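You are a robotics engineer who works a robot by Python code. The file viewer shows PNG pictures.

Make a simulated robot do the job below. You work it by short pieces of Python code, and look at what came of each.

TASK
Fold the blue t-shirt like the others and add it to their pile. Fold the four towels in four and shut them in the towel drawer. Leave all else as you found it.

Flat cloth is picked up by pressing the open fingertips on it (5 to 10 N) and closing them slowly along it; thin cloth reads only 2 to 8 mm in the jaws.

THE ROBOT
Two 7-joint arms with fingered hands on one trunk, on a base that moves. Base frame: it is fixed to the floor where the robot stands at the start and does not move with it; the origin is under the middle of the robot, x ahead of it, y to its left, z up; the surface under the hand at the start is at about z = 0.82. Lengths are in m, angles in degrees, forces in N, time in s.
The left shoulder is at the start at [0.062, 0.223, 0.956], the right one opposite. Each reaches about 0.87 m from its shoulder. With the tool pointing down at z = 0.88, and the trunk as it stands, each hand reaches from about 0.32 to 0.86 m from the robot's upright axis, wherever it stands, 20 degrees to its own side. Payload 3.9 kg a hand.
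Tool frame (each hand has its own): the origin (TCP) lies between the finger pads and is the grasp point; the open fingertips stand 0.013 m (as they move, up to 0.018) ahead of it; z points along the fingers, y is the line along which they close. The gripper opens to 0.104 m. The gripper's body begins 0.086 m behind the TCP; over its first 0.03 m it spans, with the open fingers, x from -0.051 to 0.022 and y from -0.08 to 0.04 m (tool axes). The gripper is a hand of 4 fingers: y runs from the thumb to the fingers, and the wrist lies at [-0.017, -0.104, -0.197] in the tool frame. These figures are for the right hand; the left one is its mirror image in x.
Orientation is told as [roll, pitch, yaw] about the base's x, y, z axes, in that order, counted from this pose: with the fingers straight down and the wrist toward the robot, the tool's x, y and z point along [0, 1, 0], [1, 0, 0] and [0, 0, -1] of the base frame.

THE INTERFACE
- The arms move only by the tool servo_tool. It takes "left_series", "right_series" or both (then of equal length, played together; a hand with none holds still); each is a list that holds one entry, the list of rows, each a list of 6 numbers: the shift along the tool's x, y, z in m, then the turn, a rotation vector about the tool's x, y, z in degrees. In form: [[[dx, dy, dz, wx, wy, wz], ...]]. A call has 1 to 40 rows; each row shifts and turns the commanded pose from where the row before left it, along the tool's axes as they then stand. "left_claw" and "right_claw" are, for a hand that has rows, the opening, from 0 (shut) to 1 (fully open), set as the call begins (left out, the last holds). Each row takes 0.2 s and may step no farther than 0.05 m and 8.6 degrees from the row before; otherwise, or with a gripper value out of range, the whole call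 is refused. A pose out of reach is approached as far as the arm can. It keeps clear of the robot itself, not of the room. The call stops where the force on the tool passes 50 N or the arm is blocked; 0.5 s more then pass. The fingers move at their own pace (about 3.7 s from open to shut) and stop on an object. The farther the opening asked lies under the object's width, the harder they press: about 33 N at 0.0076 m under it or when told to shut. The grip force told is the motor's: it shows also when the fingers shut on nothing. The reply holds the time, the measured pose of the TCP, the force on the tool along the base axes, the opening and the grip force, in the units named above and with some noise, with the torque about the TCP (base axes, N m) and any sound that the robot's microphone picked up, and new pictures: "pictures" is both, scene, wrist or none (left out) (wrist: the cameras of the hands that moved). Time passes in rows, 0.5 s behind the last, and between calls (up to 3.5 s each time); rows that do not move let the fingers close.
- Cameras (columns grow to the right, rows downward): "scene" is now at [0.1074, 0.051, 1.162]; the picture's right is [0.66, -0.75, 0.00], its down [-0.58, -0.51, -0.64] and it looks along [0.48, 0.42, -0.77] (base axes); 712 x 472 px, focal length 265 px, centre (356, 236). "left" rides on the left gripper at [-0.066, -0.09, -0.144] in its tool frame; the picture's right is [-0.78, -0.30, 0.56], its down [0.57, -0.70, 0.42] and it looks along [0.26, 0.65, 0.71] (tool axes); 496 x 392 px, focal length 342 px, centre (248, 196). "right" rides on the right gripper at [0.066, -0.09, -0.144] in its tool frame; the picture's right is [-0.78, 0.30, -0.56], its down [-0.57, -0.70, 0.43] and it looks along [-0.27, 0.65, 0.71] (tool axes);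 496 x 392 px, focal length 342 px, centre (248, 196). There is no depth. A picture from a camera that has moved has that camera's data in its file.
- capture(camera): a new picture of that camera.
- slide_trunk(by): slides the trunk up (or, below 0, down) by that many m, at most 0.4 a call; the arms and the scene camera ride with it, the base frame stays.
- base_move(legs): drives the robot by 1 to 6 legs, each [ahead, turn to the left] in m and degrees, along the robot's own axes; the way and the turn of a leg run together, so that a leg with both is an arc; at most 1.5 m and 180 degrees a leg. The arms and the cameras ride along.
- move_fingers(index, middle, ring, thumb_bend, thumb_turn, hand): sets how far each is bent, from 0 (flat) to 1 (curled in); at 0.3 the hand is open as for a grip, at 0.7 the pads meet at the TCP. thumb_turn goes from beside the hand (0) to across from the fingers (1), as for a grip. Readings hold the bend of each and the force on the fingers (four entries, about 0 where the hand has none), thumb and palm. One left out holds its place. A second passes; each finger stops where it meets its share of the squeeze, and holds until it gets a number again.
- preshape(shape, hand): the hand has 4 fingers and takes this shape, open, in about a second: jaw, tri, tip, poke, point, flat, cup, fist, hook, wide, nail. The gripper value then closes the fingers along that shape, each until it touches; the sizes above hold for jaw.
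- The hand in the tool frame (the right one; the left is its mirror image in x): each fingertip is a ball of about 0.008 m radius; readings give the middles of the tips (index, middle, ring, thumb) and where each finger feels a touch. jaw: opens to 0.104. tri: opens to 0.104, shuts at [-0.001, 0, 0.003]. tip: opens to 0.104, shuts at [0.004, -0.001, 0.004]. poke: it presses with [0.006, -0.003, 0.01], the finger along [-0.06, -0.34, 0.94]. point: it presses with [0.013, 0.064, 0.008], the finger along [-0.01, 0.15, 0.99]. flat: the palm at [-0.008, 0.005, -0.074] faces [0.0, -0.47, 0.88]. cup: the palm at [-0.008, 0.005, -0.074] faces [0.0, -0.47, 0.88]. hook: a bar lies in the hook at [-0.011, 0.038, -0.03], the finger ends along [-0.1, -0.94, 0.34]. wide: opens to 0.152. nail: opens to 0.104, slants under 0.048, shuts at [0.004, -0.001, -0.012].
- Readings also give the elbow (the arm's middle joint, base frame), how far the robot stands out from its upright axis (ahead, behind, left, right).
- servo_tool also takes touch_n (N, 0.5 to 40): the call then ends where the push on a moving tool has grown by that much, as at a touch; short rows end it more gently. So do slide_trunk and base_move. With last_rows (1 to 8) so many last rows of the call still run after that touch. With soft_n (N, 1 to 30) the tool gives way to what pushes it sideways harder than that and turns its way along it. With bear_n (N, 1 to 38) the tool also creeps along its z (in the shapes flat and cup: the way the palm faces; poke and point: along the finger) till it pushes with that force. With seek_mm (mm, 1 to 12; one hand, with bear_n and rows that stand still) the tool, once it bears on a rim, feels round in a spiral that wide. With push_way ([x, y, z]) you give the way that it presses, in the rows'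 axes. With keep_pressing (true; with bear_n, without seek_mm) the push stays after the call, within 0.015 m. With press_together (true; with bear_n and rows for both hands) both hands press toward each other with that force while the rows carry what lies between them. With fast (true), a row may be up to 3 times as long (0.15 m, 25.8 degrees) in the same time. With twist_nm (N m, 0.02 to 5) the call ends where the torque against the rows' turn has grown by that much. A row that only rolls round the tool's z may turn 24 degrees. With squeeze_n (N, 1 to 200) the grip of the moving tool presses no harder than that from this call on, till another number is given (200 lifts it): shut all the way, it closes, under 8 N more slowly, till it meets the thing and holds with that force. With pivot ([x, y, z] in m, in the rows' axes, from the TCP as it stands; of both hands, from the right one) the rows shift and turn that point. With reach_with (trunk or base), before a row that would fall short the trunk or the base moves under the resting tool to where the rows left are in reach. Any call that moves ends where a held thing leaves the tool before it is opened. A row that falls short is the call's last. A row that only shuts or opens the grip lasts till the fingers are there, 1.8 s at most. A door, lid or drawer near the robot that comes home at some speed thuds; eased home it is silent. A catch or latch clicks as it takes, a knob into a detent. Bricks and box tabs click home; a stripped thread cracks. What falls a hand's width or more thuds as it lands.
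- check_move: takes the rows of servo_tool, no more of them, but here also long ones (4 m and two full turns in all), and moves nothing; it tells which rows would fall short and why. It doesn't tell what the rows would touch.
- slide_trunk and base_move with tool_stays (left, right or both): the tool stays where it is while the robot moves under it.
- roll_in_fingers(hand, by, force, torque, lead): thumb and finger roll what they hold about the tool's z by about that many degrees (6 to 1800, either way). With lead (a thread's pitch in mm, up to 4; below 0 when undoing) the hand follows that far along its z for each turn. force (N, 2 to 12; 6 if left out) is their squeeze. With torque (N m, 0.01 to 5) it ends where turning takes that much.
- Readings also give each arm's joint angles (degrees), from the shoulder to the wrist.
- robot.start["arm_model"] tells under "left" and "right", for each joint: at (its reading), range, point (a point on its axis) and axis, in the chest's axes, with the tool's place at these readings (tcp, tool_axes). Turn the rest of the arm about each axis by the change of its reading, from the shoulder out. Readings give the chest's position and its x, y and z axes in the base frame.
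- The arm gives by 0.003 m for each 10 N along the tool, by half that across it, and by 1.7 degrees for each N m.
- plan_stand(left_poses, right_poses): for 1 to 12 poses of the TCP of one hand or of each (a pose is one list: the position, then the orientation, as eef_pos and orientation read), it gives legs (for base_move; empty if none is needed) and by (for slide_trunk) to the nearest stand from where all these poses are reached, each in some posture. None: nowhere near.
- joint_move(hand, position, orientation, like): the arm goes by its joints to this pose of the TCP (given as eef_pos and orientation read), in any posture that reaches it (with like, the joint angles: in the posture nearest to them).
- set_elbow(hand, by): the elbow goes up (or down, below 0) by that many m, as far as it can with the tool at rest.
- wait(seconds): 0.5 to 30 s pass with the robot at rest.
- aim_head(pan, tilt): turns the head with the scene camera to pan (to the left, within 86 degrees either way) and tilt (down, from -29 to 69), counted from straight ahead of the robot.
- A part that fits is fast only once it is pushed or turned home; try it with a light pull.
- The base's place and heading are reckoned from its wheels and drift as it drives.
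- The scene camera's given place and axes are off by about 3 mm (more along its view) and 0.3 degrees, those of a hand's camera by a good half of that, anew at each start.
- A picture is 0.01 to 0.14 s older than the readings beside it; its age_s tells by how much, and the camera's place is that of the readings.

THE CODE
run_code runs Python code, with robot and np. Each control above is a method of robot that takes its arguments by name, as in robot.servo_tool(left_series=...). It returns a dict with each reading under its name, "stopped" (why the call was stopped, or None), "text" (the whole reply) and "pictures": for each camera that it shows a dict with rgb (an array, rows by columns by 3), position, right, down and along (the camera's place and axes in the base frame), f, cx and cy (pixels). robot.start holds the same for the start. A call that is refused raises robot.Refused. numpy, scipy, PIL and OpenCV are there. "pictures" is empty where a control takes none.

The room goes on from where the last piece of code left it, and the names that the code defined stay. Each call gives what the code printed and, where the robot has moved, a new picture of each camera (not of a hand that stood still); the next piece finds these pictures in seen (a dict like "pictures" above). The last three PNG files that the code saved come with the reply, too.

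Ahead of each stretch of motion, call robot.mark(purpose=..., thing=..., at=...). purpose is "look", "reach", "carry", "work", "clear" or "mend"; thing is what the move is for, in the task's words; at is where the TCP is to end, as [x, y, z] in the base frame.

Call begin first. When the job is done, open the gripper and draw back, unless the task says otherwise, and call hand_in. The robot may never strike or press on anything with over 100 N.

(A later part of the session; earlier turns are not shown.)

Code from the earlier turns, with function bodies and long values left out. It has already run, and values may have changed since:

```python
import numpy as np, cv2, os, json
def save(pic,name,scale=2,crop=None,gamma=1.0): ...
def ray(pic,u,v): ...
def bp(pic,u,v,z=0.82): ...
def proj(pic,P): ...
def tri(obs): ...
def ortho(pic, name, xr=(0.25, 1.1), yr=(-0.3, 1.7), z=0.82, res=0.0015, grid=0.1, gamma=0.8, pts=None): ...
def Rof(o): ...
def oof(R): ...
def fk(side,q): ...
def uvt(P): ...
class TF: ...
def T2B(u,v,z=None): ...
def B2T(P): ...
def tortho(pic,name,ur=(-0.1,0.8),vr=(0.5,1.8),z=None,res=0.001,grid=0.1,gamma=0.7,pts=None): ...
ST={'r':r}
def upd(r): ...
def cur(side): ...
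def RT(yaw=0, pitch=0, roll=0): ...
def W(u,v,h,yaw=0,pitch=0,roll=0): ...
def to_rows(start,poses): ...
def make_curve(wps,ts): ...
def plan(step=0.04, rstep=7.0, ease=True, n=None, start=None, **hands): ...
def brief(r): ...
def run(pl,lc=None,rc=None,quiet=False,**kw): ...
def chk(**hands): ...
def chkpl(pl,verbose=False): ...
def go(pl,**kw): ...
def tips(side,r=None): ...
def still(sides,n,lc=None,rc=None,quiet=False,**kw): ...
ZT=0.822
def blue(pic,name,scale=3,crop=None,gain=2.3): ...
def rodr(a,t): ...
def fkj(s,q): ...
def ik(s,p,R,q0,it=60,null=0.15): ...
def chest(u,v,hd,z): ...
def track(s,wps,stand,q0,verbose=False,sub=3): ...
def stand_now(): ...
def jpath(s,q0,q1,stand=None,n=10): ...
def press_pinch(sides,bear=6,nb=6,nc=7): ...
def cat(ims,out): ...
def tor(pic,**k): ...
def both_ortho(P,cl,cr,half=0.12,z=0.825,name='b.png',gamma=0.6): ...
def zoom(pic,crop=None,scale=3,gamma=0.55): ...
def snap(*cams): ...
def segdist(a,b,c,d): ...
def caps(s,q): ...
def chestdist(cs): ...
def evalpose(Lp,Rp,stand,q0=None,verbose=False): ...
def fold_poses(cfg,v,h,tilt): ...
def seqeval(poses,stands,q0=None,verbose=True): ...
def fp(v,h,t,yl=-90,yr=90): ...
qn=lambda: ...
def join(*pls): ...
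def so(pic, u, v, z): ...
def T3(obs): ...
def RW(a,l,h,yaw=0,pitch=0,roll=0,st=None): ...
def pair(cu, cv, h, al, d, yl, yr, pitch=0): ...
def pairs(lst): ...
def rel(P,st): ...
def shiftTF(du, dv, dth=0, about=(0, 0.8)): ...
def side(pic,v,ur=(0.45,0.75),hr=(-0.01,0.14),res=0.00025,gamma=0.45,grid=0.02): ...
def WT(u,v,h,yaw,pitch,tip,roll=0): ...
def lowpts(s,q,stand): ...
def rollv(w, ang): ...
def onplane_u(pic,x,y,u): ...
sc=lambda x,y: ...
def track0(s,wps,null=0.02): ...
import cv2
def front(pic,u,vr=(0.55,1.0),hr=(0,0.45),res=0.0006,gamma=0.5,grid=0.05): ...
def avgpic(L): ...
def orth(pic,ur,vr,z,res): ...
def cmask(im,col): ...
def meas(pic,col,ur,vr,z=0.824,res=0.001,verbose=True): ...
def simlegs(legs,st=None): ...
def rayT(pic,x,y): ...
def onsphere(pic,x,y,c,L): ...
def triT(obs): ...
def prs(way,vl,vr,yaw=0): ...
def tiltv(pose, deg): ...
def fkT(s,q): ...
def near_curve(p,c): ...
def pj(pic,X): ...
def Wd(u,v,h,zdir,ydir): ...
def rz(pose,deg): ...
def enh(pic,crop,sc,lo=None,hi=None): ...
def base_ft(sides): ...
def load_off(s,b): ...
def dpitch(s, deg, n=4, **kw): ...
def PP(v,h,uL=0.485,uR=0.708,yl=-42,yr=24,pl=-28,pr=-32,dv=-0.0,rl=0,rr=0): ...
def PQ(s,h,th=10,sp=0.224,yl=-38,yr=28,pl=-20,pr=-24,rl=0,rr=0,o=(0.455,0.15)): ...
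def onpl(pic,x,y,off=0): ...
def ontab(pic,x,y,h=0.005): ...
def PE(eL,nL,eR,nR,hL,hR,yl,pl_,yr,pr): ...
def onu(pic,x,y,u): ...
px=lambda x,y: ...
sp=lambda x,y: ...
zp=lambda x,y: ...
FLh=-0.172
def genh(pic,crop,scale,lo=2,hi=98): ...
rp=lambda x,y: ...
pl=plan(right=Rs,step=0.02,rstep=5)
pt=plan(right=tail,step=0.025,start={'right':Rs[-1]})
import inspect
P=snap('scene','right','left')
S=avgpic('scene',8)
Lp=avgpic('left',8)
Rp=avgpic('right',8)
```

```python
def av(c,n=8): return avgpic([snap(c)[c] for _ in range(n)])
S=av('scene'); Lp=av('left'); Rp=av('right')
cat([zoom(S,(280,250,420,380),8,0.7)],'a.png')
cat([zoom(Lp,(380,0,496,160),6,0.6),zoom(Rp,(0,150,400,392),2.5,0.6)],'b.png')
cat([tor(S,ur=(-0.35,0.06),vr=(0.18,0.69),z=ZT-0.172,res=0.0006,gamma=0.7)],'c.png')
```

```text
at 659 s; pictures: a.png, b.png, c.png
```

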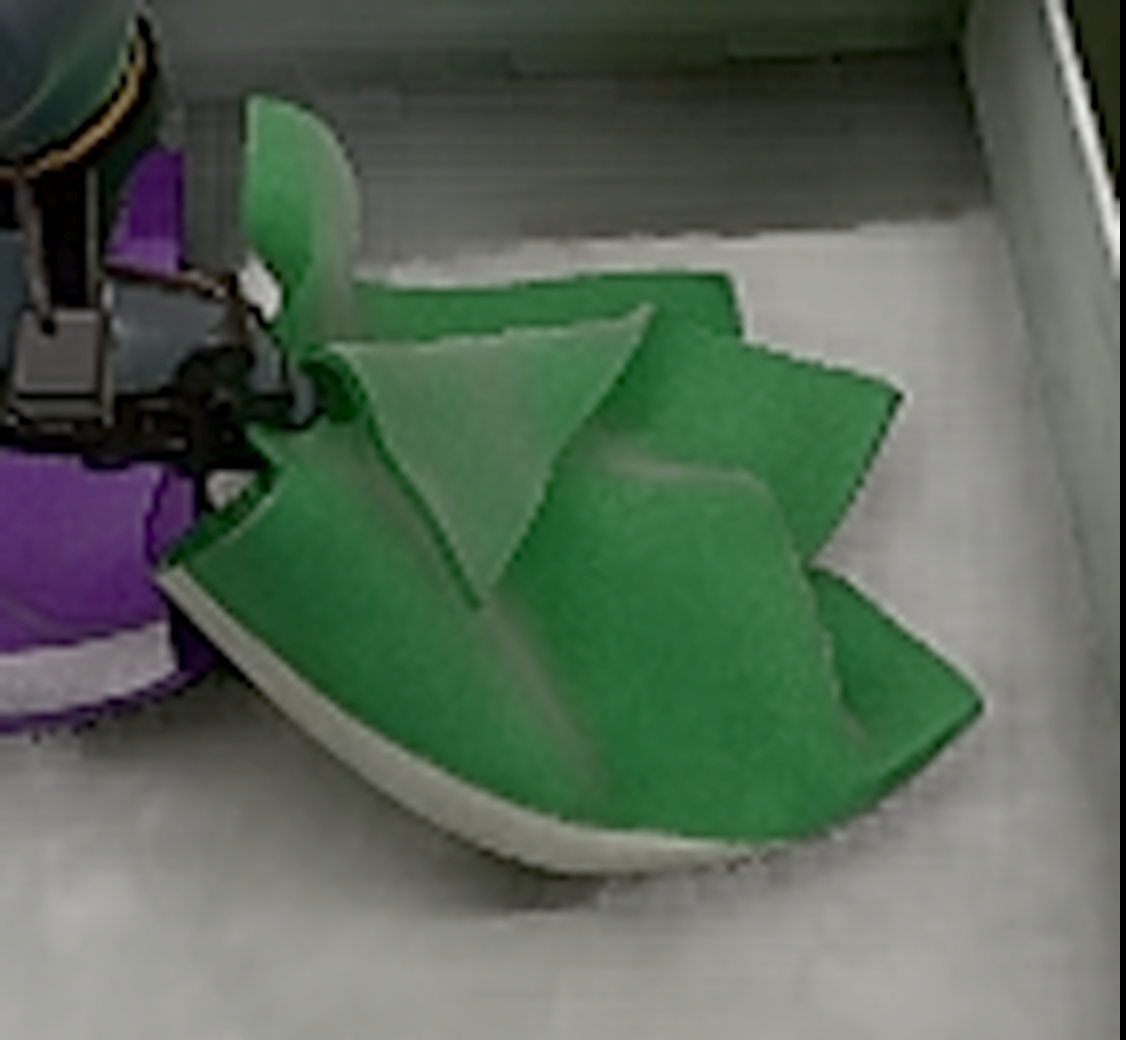

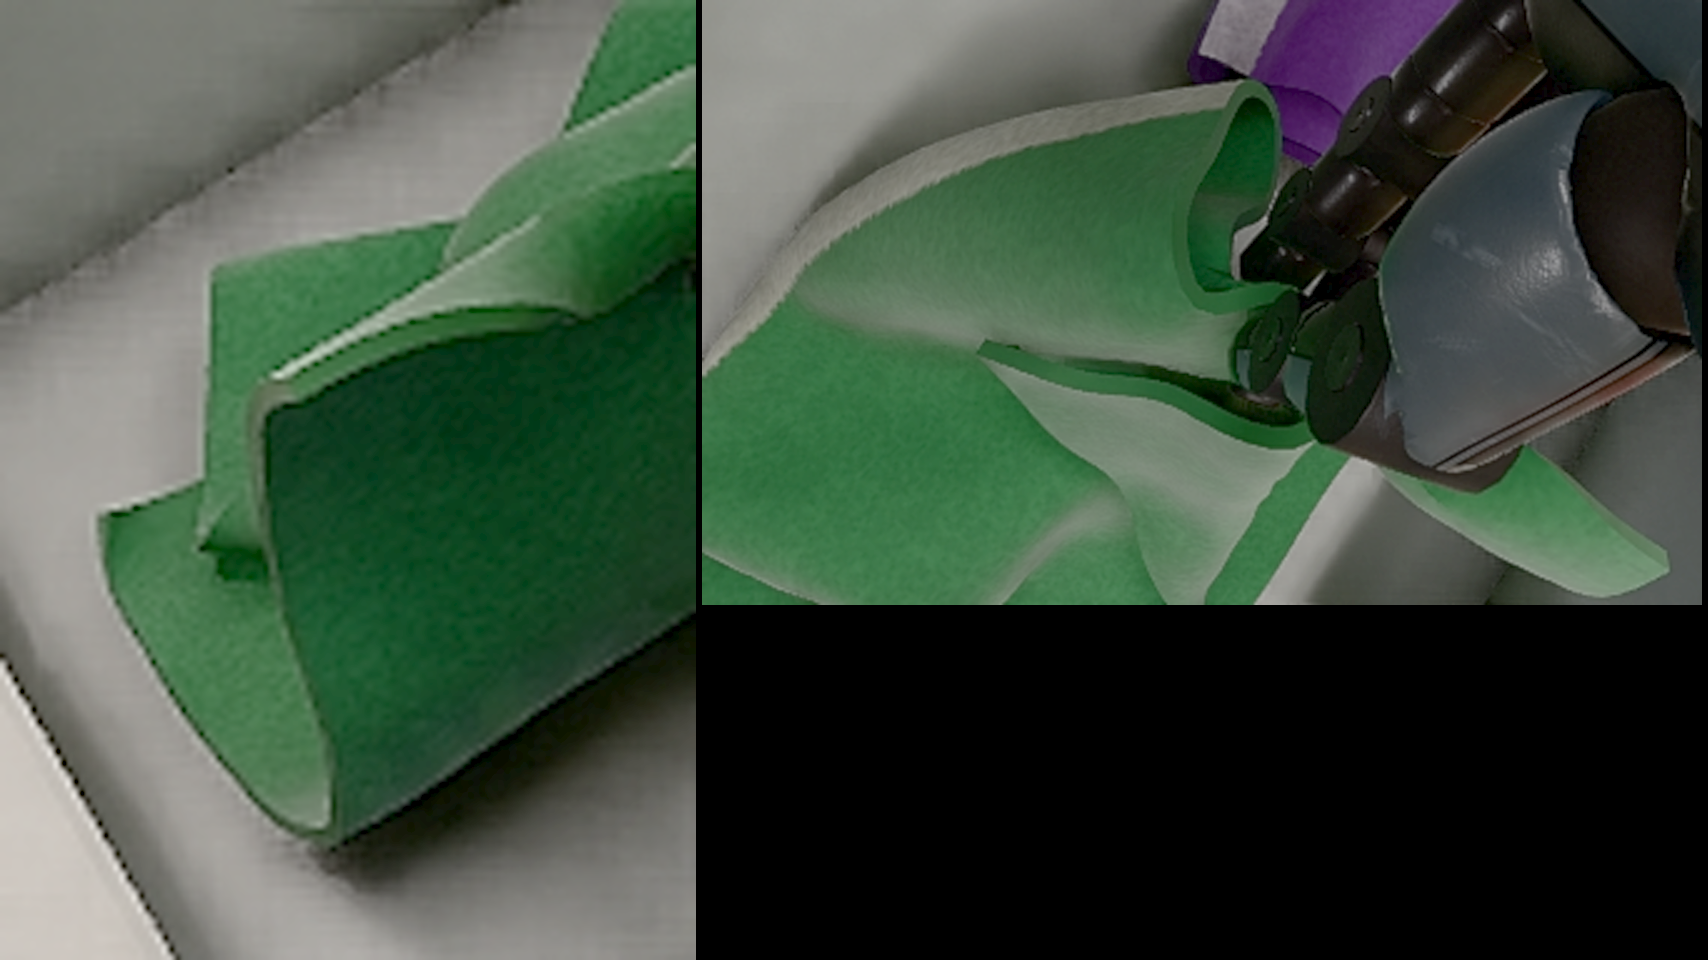

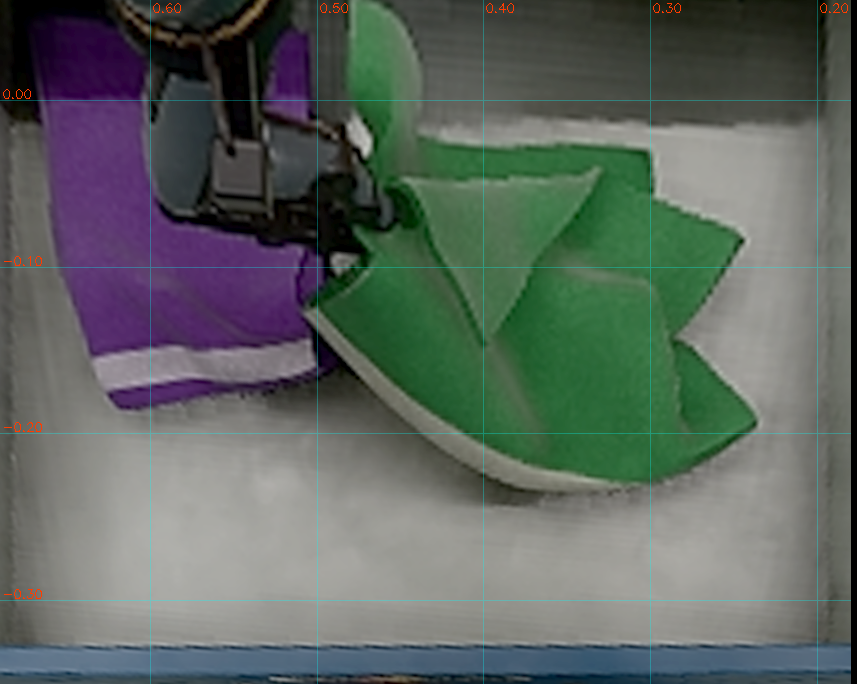

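```python
pl=plan(right=[W(-0.138,0.50,FLh+0.14,90,33),W(-0.138,0.555,FLh+0.125,90,28)],step=0.02)
r=go(pl)
S=av('scene'); Lp=av('left'); Rp=av('right')
cat([zoom(S,(240,240,420,380),6,0.7)],'a.png')
cat([zoom(Lp,(380,0,496,160),4,0.6),zoom(Rp,(0,100,400,392),2.2,0.6)],'b.png')
```

```text
t=661.5 stopped=None
 L uvh=[0.1021 0.6398 0.1192] rpy=[  0.   -2.2 -80.4] F=[0.0, -0.5, 0.1] w=0.0414 g=0.1 ff=[0.0, 0.1, 0.0, 0.0, 0.0, 0.0] q=[ 57  64 -45  80 113 -75 -58] elb=[-0.25  0.82  1.13]
 R uvh=[-0.1378  0.5542 -0.0467] rpy=[-0.4 27.9 89.7] F=[-0.9, -0.4, -0.6] w=0.0000 g=32.4 ff=[0.0, 0.0, 0.0, 0.0, 0.0, 0.0] q=[ 110   -2 -126   71  -41   36  155] elb=[-0.18  0.3   1.23]
 base uv=[-0.522  0.385] hd=-0.2 chest z=1.160
  | right joints allow a turn about the tool's z of: [0.0, -40.0]
at 662 s; pictures: scene, right, a.png, b.png
```

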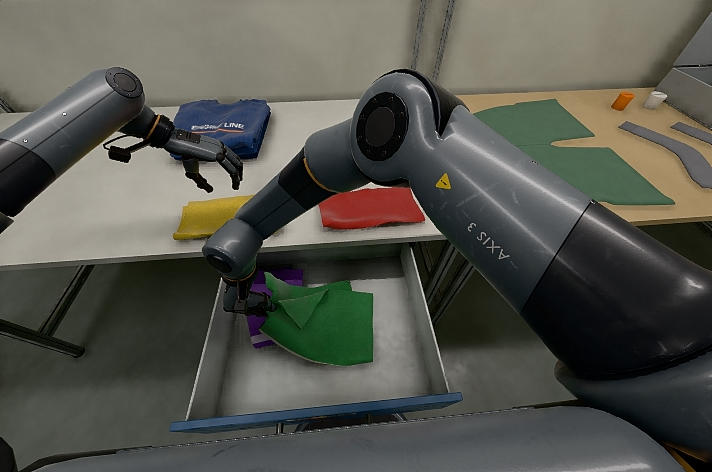

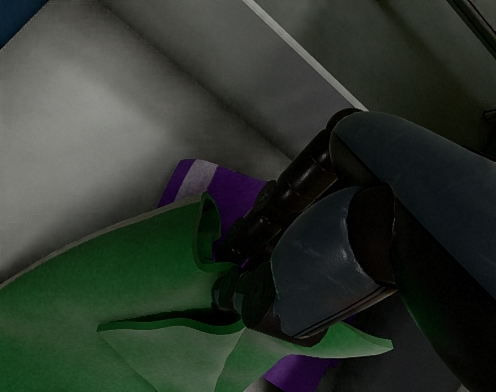

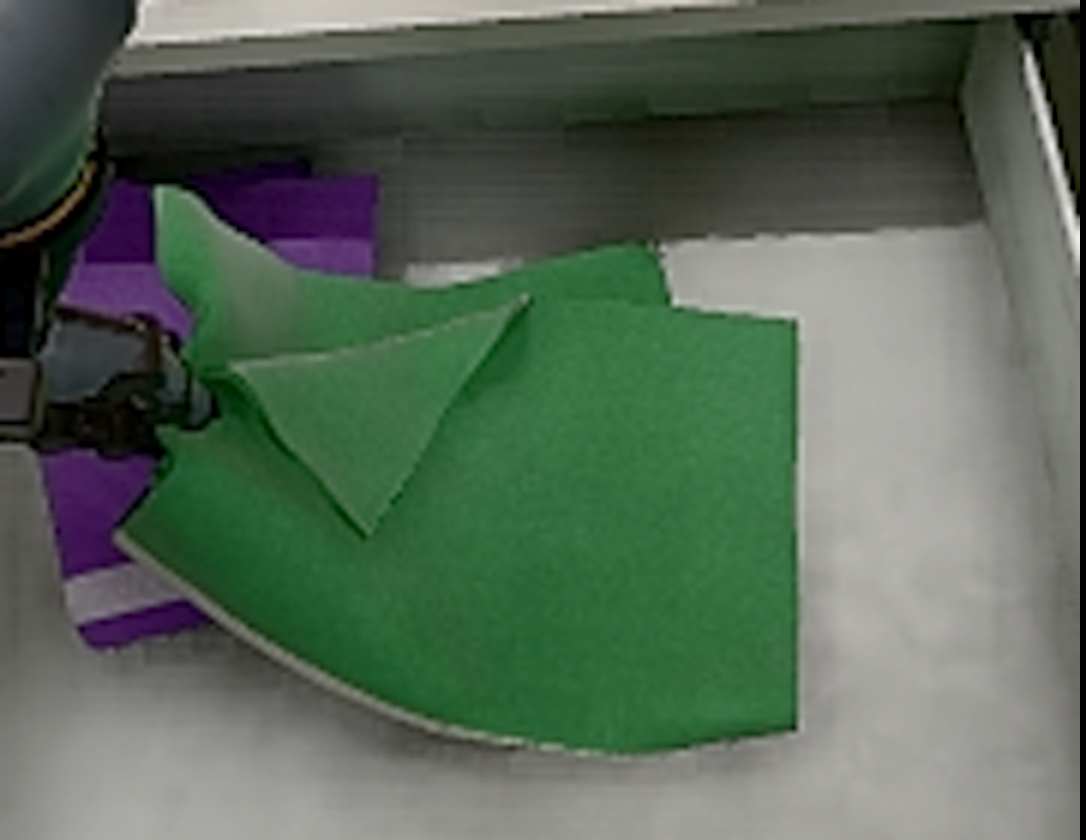

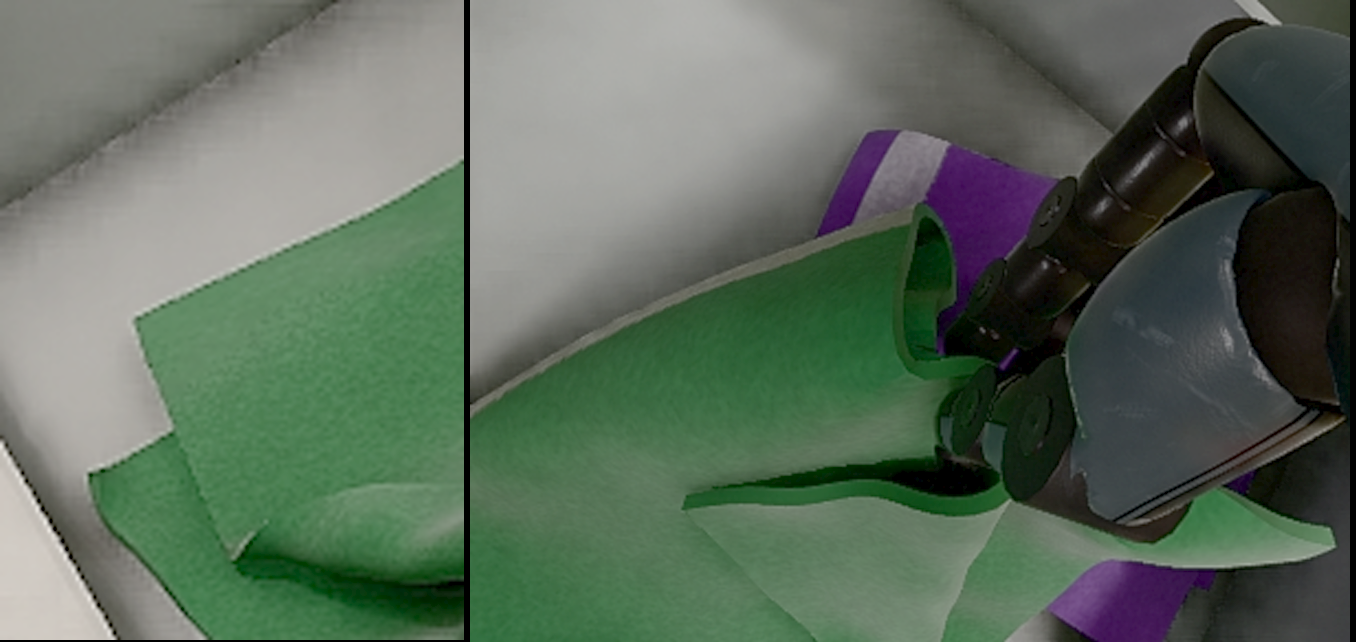

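```python
S=av('scene',12); Lp=av('left',12)
cat([zoom(Lp,(385,60,496,200),7,0.55)],'a.png')
cat([tor(S,ur=(-0.35,0.06),vr=(0.18,0.69),z=ZT-0.172,res=0.0006,gamma=0.7),tor(Lp,ur=(-0.35,0.06),vr=(0.18,0.55),z=ZT-0.172,res=0.0006,gamma=0.6)],'c.png')
```

```text
at 662 s; pictures: a.png, c.png
```

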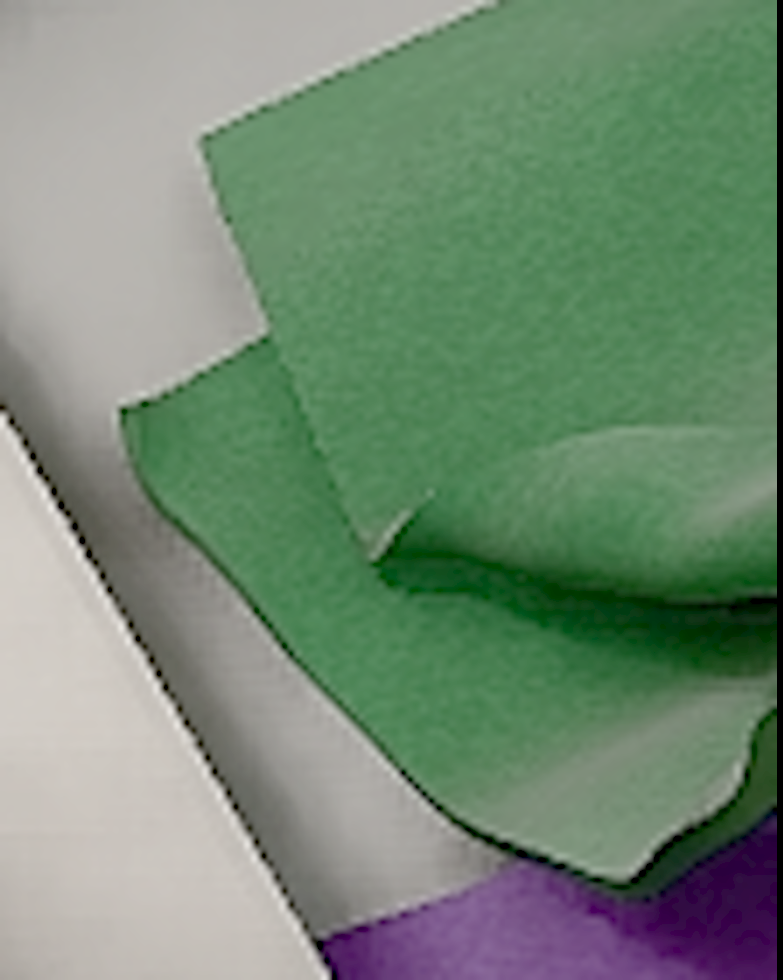

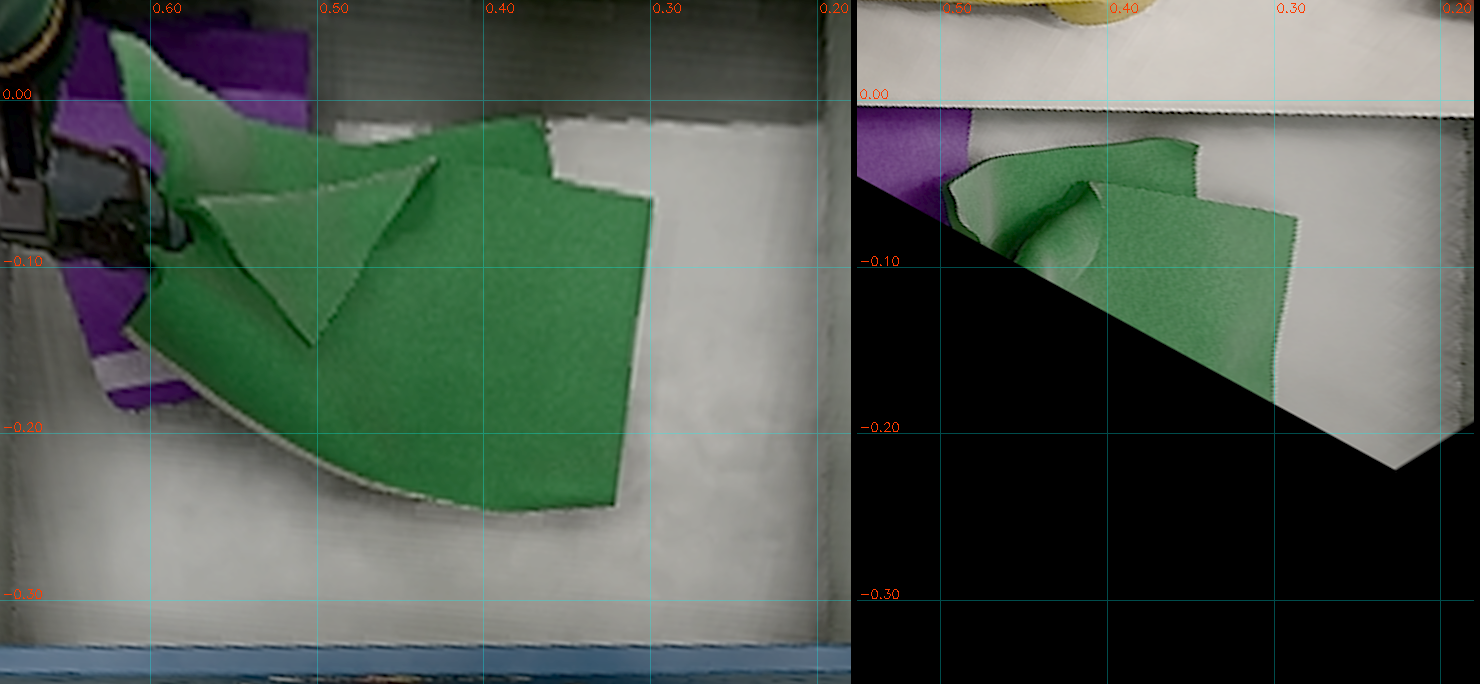

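```python
brief(ST['r'])
def sp(x,y): return (S,240+x/6,240+y/6)
def lp(x,y): return (Lp,385+x/7,60+y/7)
A,e=triT([sp(158,188),lp(630,886)]);print('lower leading far corner',A,e)
Bc,e=triT([sp(657,245),lp(122,410)]);print('lower trailing far corner',Bc,e)
C,e=triT([sp(796,320),lp(200,138)]);print('top trailing far corner',C,e)
D,e=triT([sp(527,297),lp(372,560)]);print('top flop start',D,e)
E,e=triT([sp(668,305),lp(268,335)]);print('cross',E,e)
print(np.linalg.norm(A-Bc))
print('tube trailing',ontab(S,*sp(796,730)[1:],-0.17))
```

```text
t=661.5 stopped=None
 L uvh=[0.1021 0.6398 0.1192] rpy=[  0.   -2.2 -80.4] F=[0.0, -0.5, 0.1] w=0.0414 g=0.1 ff=[0.0, 0.1, 0.0, 0.0, 0.0, 0.0] q=[ 57  64 -45  80 113 -75 -58] elb=[-0.25  0.82  1.13]
 R uvh=[-0.1378  0.5542 -0.0467] rpy=[-0.4 27.9 89.7] F=[-0.9, -0.4, -0.6] w=0.0000 g=32.4 ff=[0.0, 0.0, 0.0, 0.0, 0.0, 0.0] q=[ 110   -2 -126   71  -41   36  155] elb=[-0.18  0.3   1.23]
 base uv=[-0.522  0.385] hd=-0.2 chest z=1.160
  | right joints allow a turn about the tool's z of: [0.0, -40.0]
lower leading far corner [-0.0336  0.5701 -0.0398] [0.0061, 0.0061]
lower trailing far corner [-0.0245  0.3643 -0.1502] [0.0004, 0.0004]
top trailing far corner [-0.067   0.301  -0.1566] [0.0006, 0.0006]
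top flop start [-0.046   0.4274 -0.1497] [0.001, 0.001]
cross [-0.0546  0.3613 -0.155 ] [0.0004, 0.0004]
0.2337190835169435
tube trailing [-0.2436  0.3223 -0.17  ]
at 662 s; pictures: none, as the robot has not moved
```

```python
cat([zoom(S,(255,260,385,320),10,0.6)],'a.png')
eL=[(122,410),(128,450),(145,490),(175,525),(220,575),(280,645),(340,710),(400,775),(455,822),(520,855),(580,878),(630,890)]
# draw rays of the left picture's edge points into the scene picture, ticks at heights
im=zoom(S,(255,260,385,320),10,0.6).copy()
for (x,y) in eL:
    pts=[]
    for h in np.arange(-0.18,-0.019,0.02):
        X=ontab(Lp,385+x/7,60+y/7,h); p=pj(S,X); pts.append(((p[0]-255+0.5)*10,(p[1]-260+0.5)*10))
    pts=np.array(pts).astype(np.int32)
    cv2.polylines(im,[pts],False,(255,255,0),1)
    for k,p in enumerate(pts): cv2.circle(im,tuple(map(int,p)),2,(255,0,0) if k else (0,0,255),-1)
cat([im],'b.png')
```

```text
at 662 s; pictures: a.png, b.png
```

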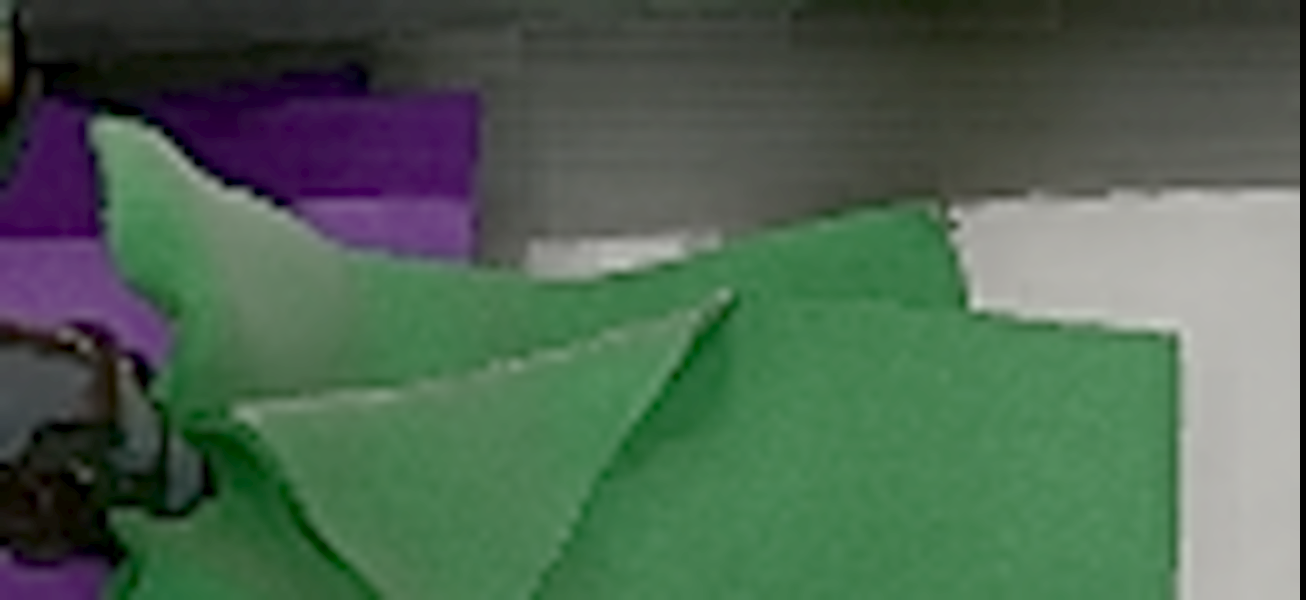

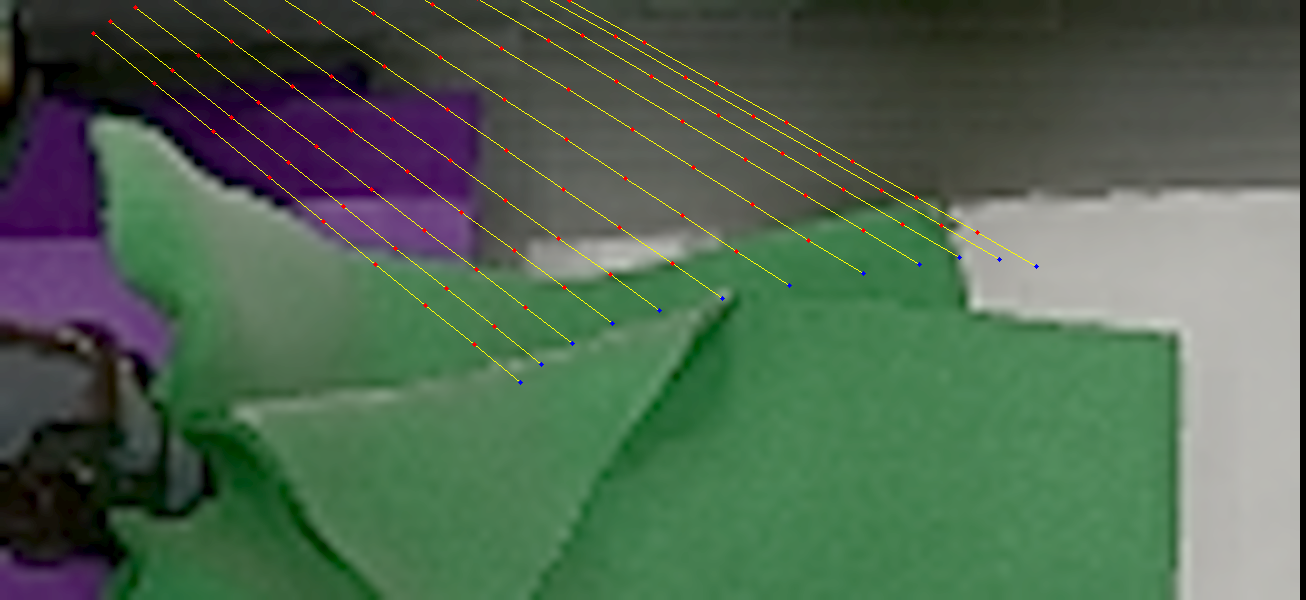

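```python
hs=[-0.150,-0.143,-0.145,-0.150,-0.157,-0.161,-0.160,-0.155,-0.137,-0.118,-0.098,-0.04]
X=np.array([ontab(Lp,385+x/7,60+y/7,h) for (x,y),h in zip(eL,hs)])
print(X, np.linalg.norm(np.diff(X,axis=0),axis=1).sum())
Rp=av('right',10)
cat([zoom(Rp,(200,280,420,392),5,0.5)],'a.png')
print(pj(Rp,X[-1]))
```

```text
[[-0.0248  0.3649 -0.15  ]
 [-0.0209  0.381  -0.143 ]
 [-0.0198  0.3904 -0.145 ]
 [-0.0213  0.3977 -0.15  ]
 [-0.0238  0.4083 -0.157 ]
 [-0.0261  0.4265 -0.161 ]
 [-0.0283  0.4463 -0.16  ]
 [-0.0298  0.4674 -0.155 ]
 [-0.0305  0.4911 -0.137 ]
 [-0.0328  0.5121 -0.118 ]
 [-0.0346  0.5306 -0.098 ]
 [-0.0292  0.5657 -0.04  ]] 0.26353062337249344
[400.7789373  345.33444571]
at 662 s; pictures: a.png
```

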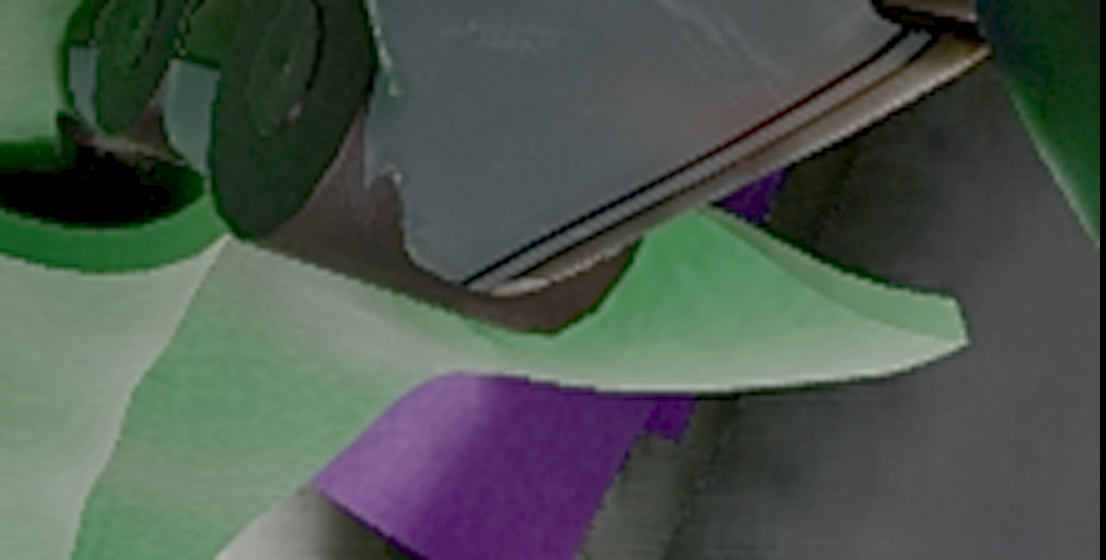

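```python
pl=plan(right=[W(-0.138,0.605,FLh+0.128,90,18)],step=0.015)
r=go(pl)
S=av('scene'); Lp=av('left'); Rp=av('right')
cat([zoom(S,(225,240,405,380),6,0.7)],'a.png')
cat([zoom(Lp,(385,60,496,230),5,0.55),zoom(Rp,(0,100,450,392),2.2,0.55)],'b.png')
```

```text
t=663.4 stopped=None
 L uvh=[0.1022 0.6398 0.1192] rpy=[  0.   -2.2 -80.4] F=[-0.5, -0.4, -0.1] w=0.0414 g=0.0 ff=[0.0, 0.0, 0.1, 0.0, 0.0, 0.0] q=[ 57  64 -45  80 113 -75 -58] elb=[-0.25  0.82  1.13]
 R uvh=[-0.1384  0.6046 -0.0443] rpy=[ 0.2 18.3 90.3] F=[-1.0, -0.9, -0.5] w=0.0000 g=32.9 ff=[0.0, 0.1, 0.0, 0.0, 0.1, 0.0] q=[ 104   -1 -120   67  -44   32  153] elb=[-0.17  0.29  1.2 ]
 base uv=[-0.522  0.385] hd=-0.2 chest z=1.160
  | right joints allow a turn about the tool's z of: [0.0, -40.0]
at 664 s; pictures: scene, right, a.png, b.png
```

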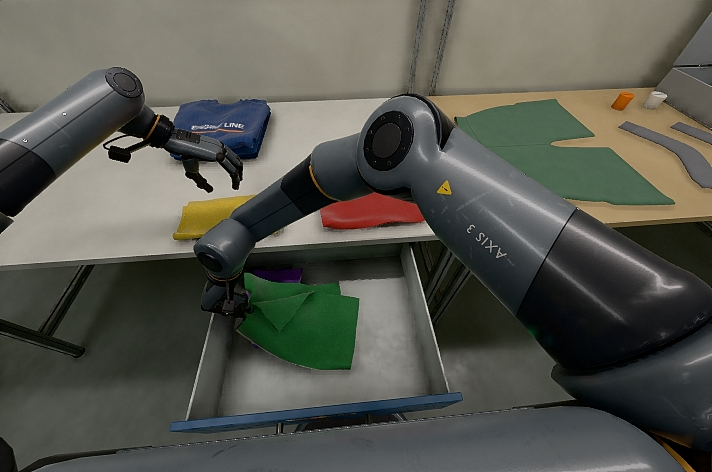

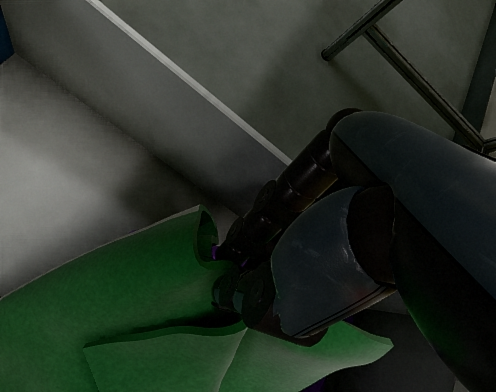

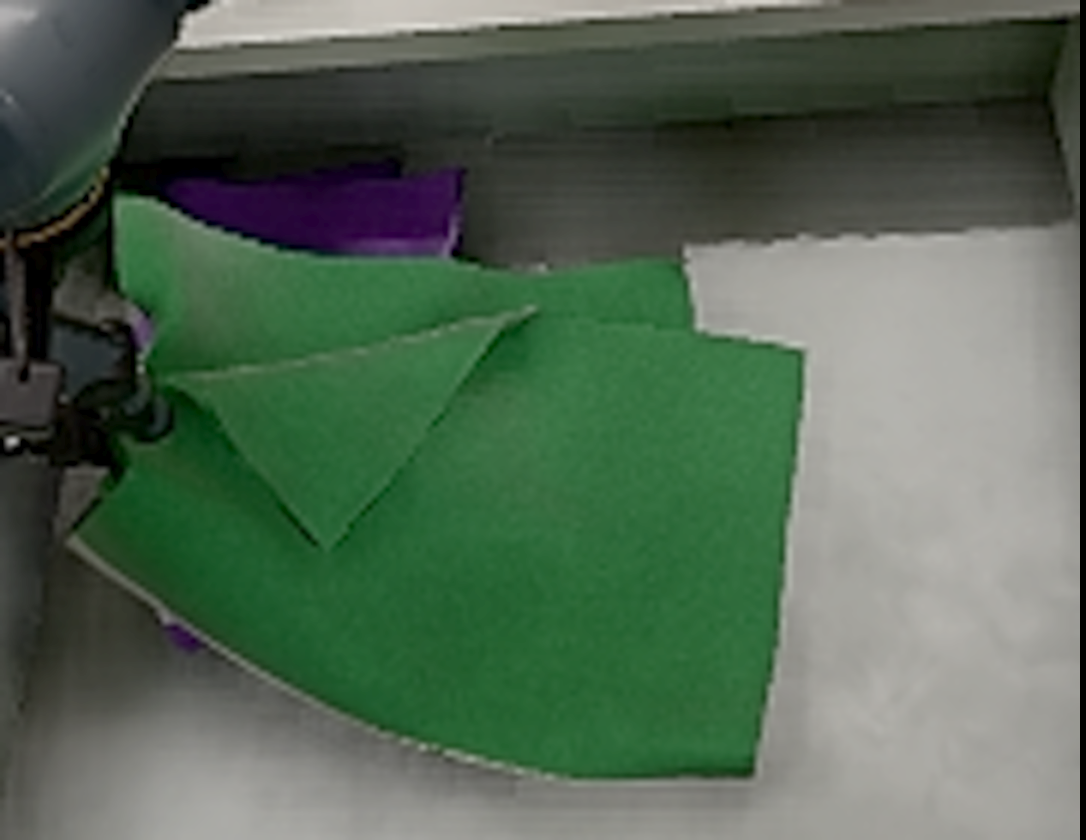

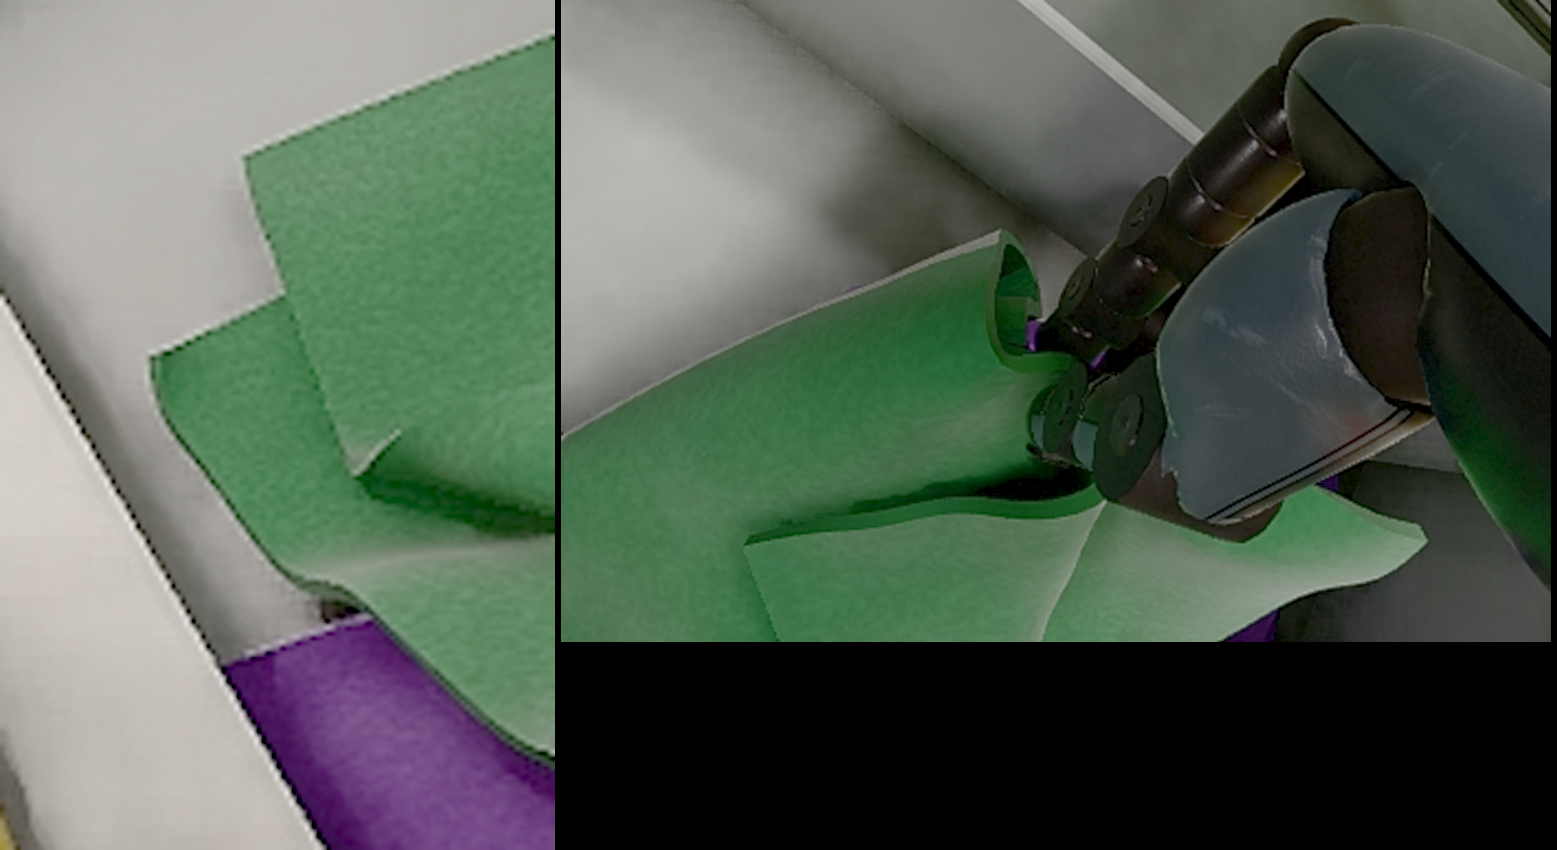

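```python
UG=-0.155
wp1=[W(-0.14,0.565,FLh+0.20,90,16),W(-0.143,0.49,FLh+0.275,90,10),W(-0.147,0.41,0.18,90,5),W(-0.152,0.29,0.255,90,0),W(UG,0.17,0.262,90,0),W(UG,0.125,0.22,90,0),W(UG,0.125,0.16,90,0)]
pl1=plan(right=wp1,step=0.03)
print(len(pl1['right']),chkpl(pl1,True))
st=stand_now();print(st)
wp2=[W(UG,0.223,0.147,90,10),W(UG,0.312,0.105,90,24),W(UG,0.362,0.04,90,33),W(UG,0.382,-0.04,90,36),W(UG,0.398,-0.09,90,36),W(UG,0.44,-0.115,90,34),W(UG,0.478,-0.128,90,30)]
res=seqeval([(cur('left'),w) for w in wp1+wp2],[st]*14,q0=qn())
```

```text
every row is in reach
25 True
(np.float64(-0.5234476542023893), np.float64(0.383803017419733), np.float64(-0.15275710291423783), np.float64(1.16))
(np.float64(-0.5234476542023893), np.float64(0.383803017419733), np.float64(-0.15275710291423783), np.float64(1.16)) err 0.000 mg 19 chest 0.020 arms 0.164 {'left': [56, 64, -44, 80, 112, -76, -58], 'right': [123, 9, -128, 89, -18, 22, 137]}
(np.float64(-0.5234476542023893), np.float64(0.383803017419733), np.float64(-0.15275710291423783), np.float64(1.16)) err 0.000 mg 19 chest 0.049 arms 0.201 {'left': [55, 63, -43, 80, 111, -76, -58], 'right': [127, 32, -128, 109, -20, 19, 130]}
(np.float64(-0.5234476542023893), np.float64(0.383803017419733), np.float64(-0.15275710291423783), np.float64(1.16)) err 0.000 mg 25 chest 0.083 arms 0.260 {'left': [55, 63, -42, 80, 111, -77, -58], 'right': [120, 62, -116, 119, -42, 34, 139]}
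(np.float64(-0.5234476542023893), np.float64(0.383803017419733), np.float64(-0.15275710291423783), np.float64(1.16)) err 0.000 mg 18 chest 0.105 arms 0.327 {'left': [54, 62, -41, 80, 110, -77, -58], 'right': [99, 94, -90, 126, -44, 57, 129]}
(np.float64(-0.5234476542023893), np.float64(0.383803017419733), np.float64(-0.15275710291423783), np.float64(1.16)) err 0.000 mg 21 chest 0.105 arms 0.328 {'left': [54, 62, -40, 80, 110, -77, -57], 'right': [83, 113, -79, 123, -37, 70, 109]}
(np.float64(-0.5234476542023893), np.float64(0.383803017419733), np.float64(-0.15275710291423783), np.float64(1.16)) err 0.000 mg 22 chest 0.105 arms 0.329 {'left': [53, 62, -40, 80, 109, -78, -57], 'right': [74, 118, -80, 122, -37, 68, 97]}
(np.float64(-0.5234476542023893), np.float64(0.383803017419733), np.float64(-0.15275710291423783), np.float64(1.16)) err 0.000 mg 21 chest 0.105 arms 0.330 {'left': [53, 62, -39, 80, 109, -78, -57], 'right': [65, 115, -81, 123, -39, 60, 92]}
(np.float64(-0.5234476542023893), np.float64(0.383803017419733), np.float64(-0.15275710291423783), np.float64(1.16)) err 0.000 mg 17 chest 0.104 arms 0.330 {'left': [53, 61, -39, 80, 108, -78, -57], 'right': [70, 96, -74, 127, -62, 58, 128]}
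(np.float64(-0.5234476542023893), np.float64(0.383803017419733), np.float64(-0.15275710291423783), np.float64(1.16)) err 0.000 mg 13 chest 0.101 arms 0.311 {'left': [53, 61, -38, 80, 108, -78, -57], 'right': [82, 65, -81, 120, -83, 67, 159]}
(np.float64(-0.5234476542023893), np.float64(0.383803017419733), np.float64(-0.15275710291423783), np.float64(1.16)) err 0.000 mg 3 chest 0.083 arms 0.265 {'left': [52, 61, -38, 80, 108, -78, -57], 'right': [84, 45, -89, 108, -92, 69, 169]}
(np.float64(-0.5234476542023893), np.float64(0.383803017419733), np.float64(-0.15275710291423783), np.float64(1.16)) err 0.000 mg 4 chest 0.073 arms 0.254 {'left': [52, 61, -37, 80, 108, -79, -57], 'right': [64, 33, -78, 98, -111, 79, 168]}
(np.float64(-0.5234476542023893), np.float64(0.383803017419733), np.float64(-0.15275710291423783), np.float64(1.16)) err 0.000 mg 7 chest 0.063 arms 0.245 {'left': [52, 61, -37, 80, 107, -79, -57], 'right': [56, 27, -76, 90, -119, 79, 165]}
(np.float64(-0.5234476542023893), np.float64(0.383803017419733), np.float64(-0.15275710291423783), np.float64(1.16)) err 0.000 mg 9 chest 0.050 arms 0.224 {'left': [52, 60, -37, 80, 107, -79, -57], 'right': [54, 19, -75, 82, -122, 77, 163]}
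(np.float64(-0.5234476542023893), np.float64(0.383803017419733), np.float64(-0.15275710291423783), np.float64(1.16)) err 0.000 mg 11 chest 0.041 arms 0.213 {'left': [52, 60, -36, 80, 107, -79, -57], 'right': [52, 13, -74, 76, -124, 73, 161]}
at 664 s; pictures: scene
```

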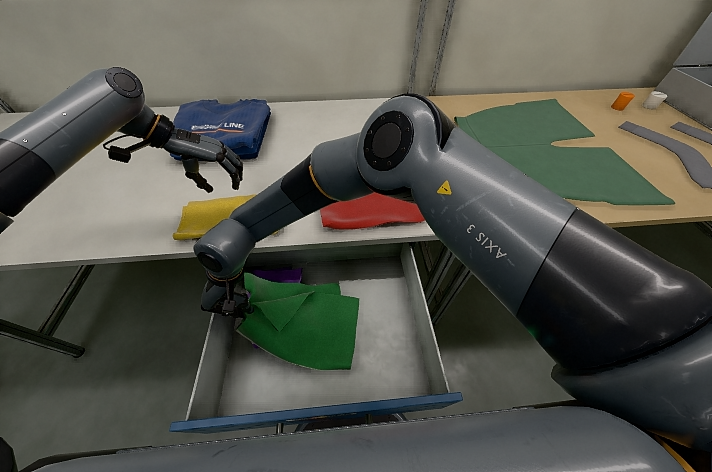

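```python
plall=plan(right=wp1+wp2,step=0.035)
print(len(plall['right']),chkpl(plall,True))
```

```text
every row is in reach
36 True
at 664 s; pictures: scene
```

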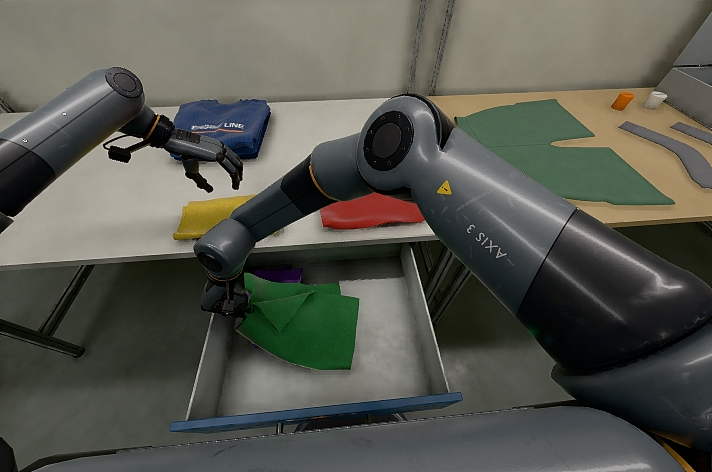

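```python
robot.mark(purpose='mend',thing='green towel',at=list(map(float,wp2[-1][0])))
r=go(pl1)
S=av('scene',4); Lp=av('left',4); Rp=av('right',4)
cat([zoom(S,None,2,0.7)],'a.png')
cat([zoom(Lp,None,1.6,0.6),zoom(Rp,None,1.6,0.6)],'b.png')
```

```text
t=669.1 stopped=None
 L uvh=[0.102  0.6399 0.1194] rpy=[  0.   -2.2 -80.4] F=[-0.4, -0.3, -0.3] w=0.0414 g=0.1 ff=[0.0, 0.0, 0.0, 0.1, 0.0, 0.0] q=[ 57  64 -45  80 113 -75 -58] elb=[-0.25  0.82  1.13]
 R uvh=[-0.1568  0.1245  0.1592] rpy=[-0.1 -0.1 89.6] F=[-0.8, -0.4, -0.9] w=0.0000 g=32.9 ff=[0.0, 0.1, 0.1, 0.0, 0.0, 0.1] q=[  99  116 -115  122  -44   62   94] elb=[-0.45 -0.11  1.25]
 base uv=[-0.522  0.385] hd=-0.2 chest z=1.160
  | right joints allow a turn about the tool's z of: [60.0, -210.0]
at 669 s; pictures: scene, right, a.png, b.png
```

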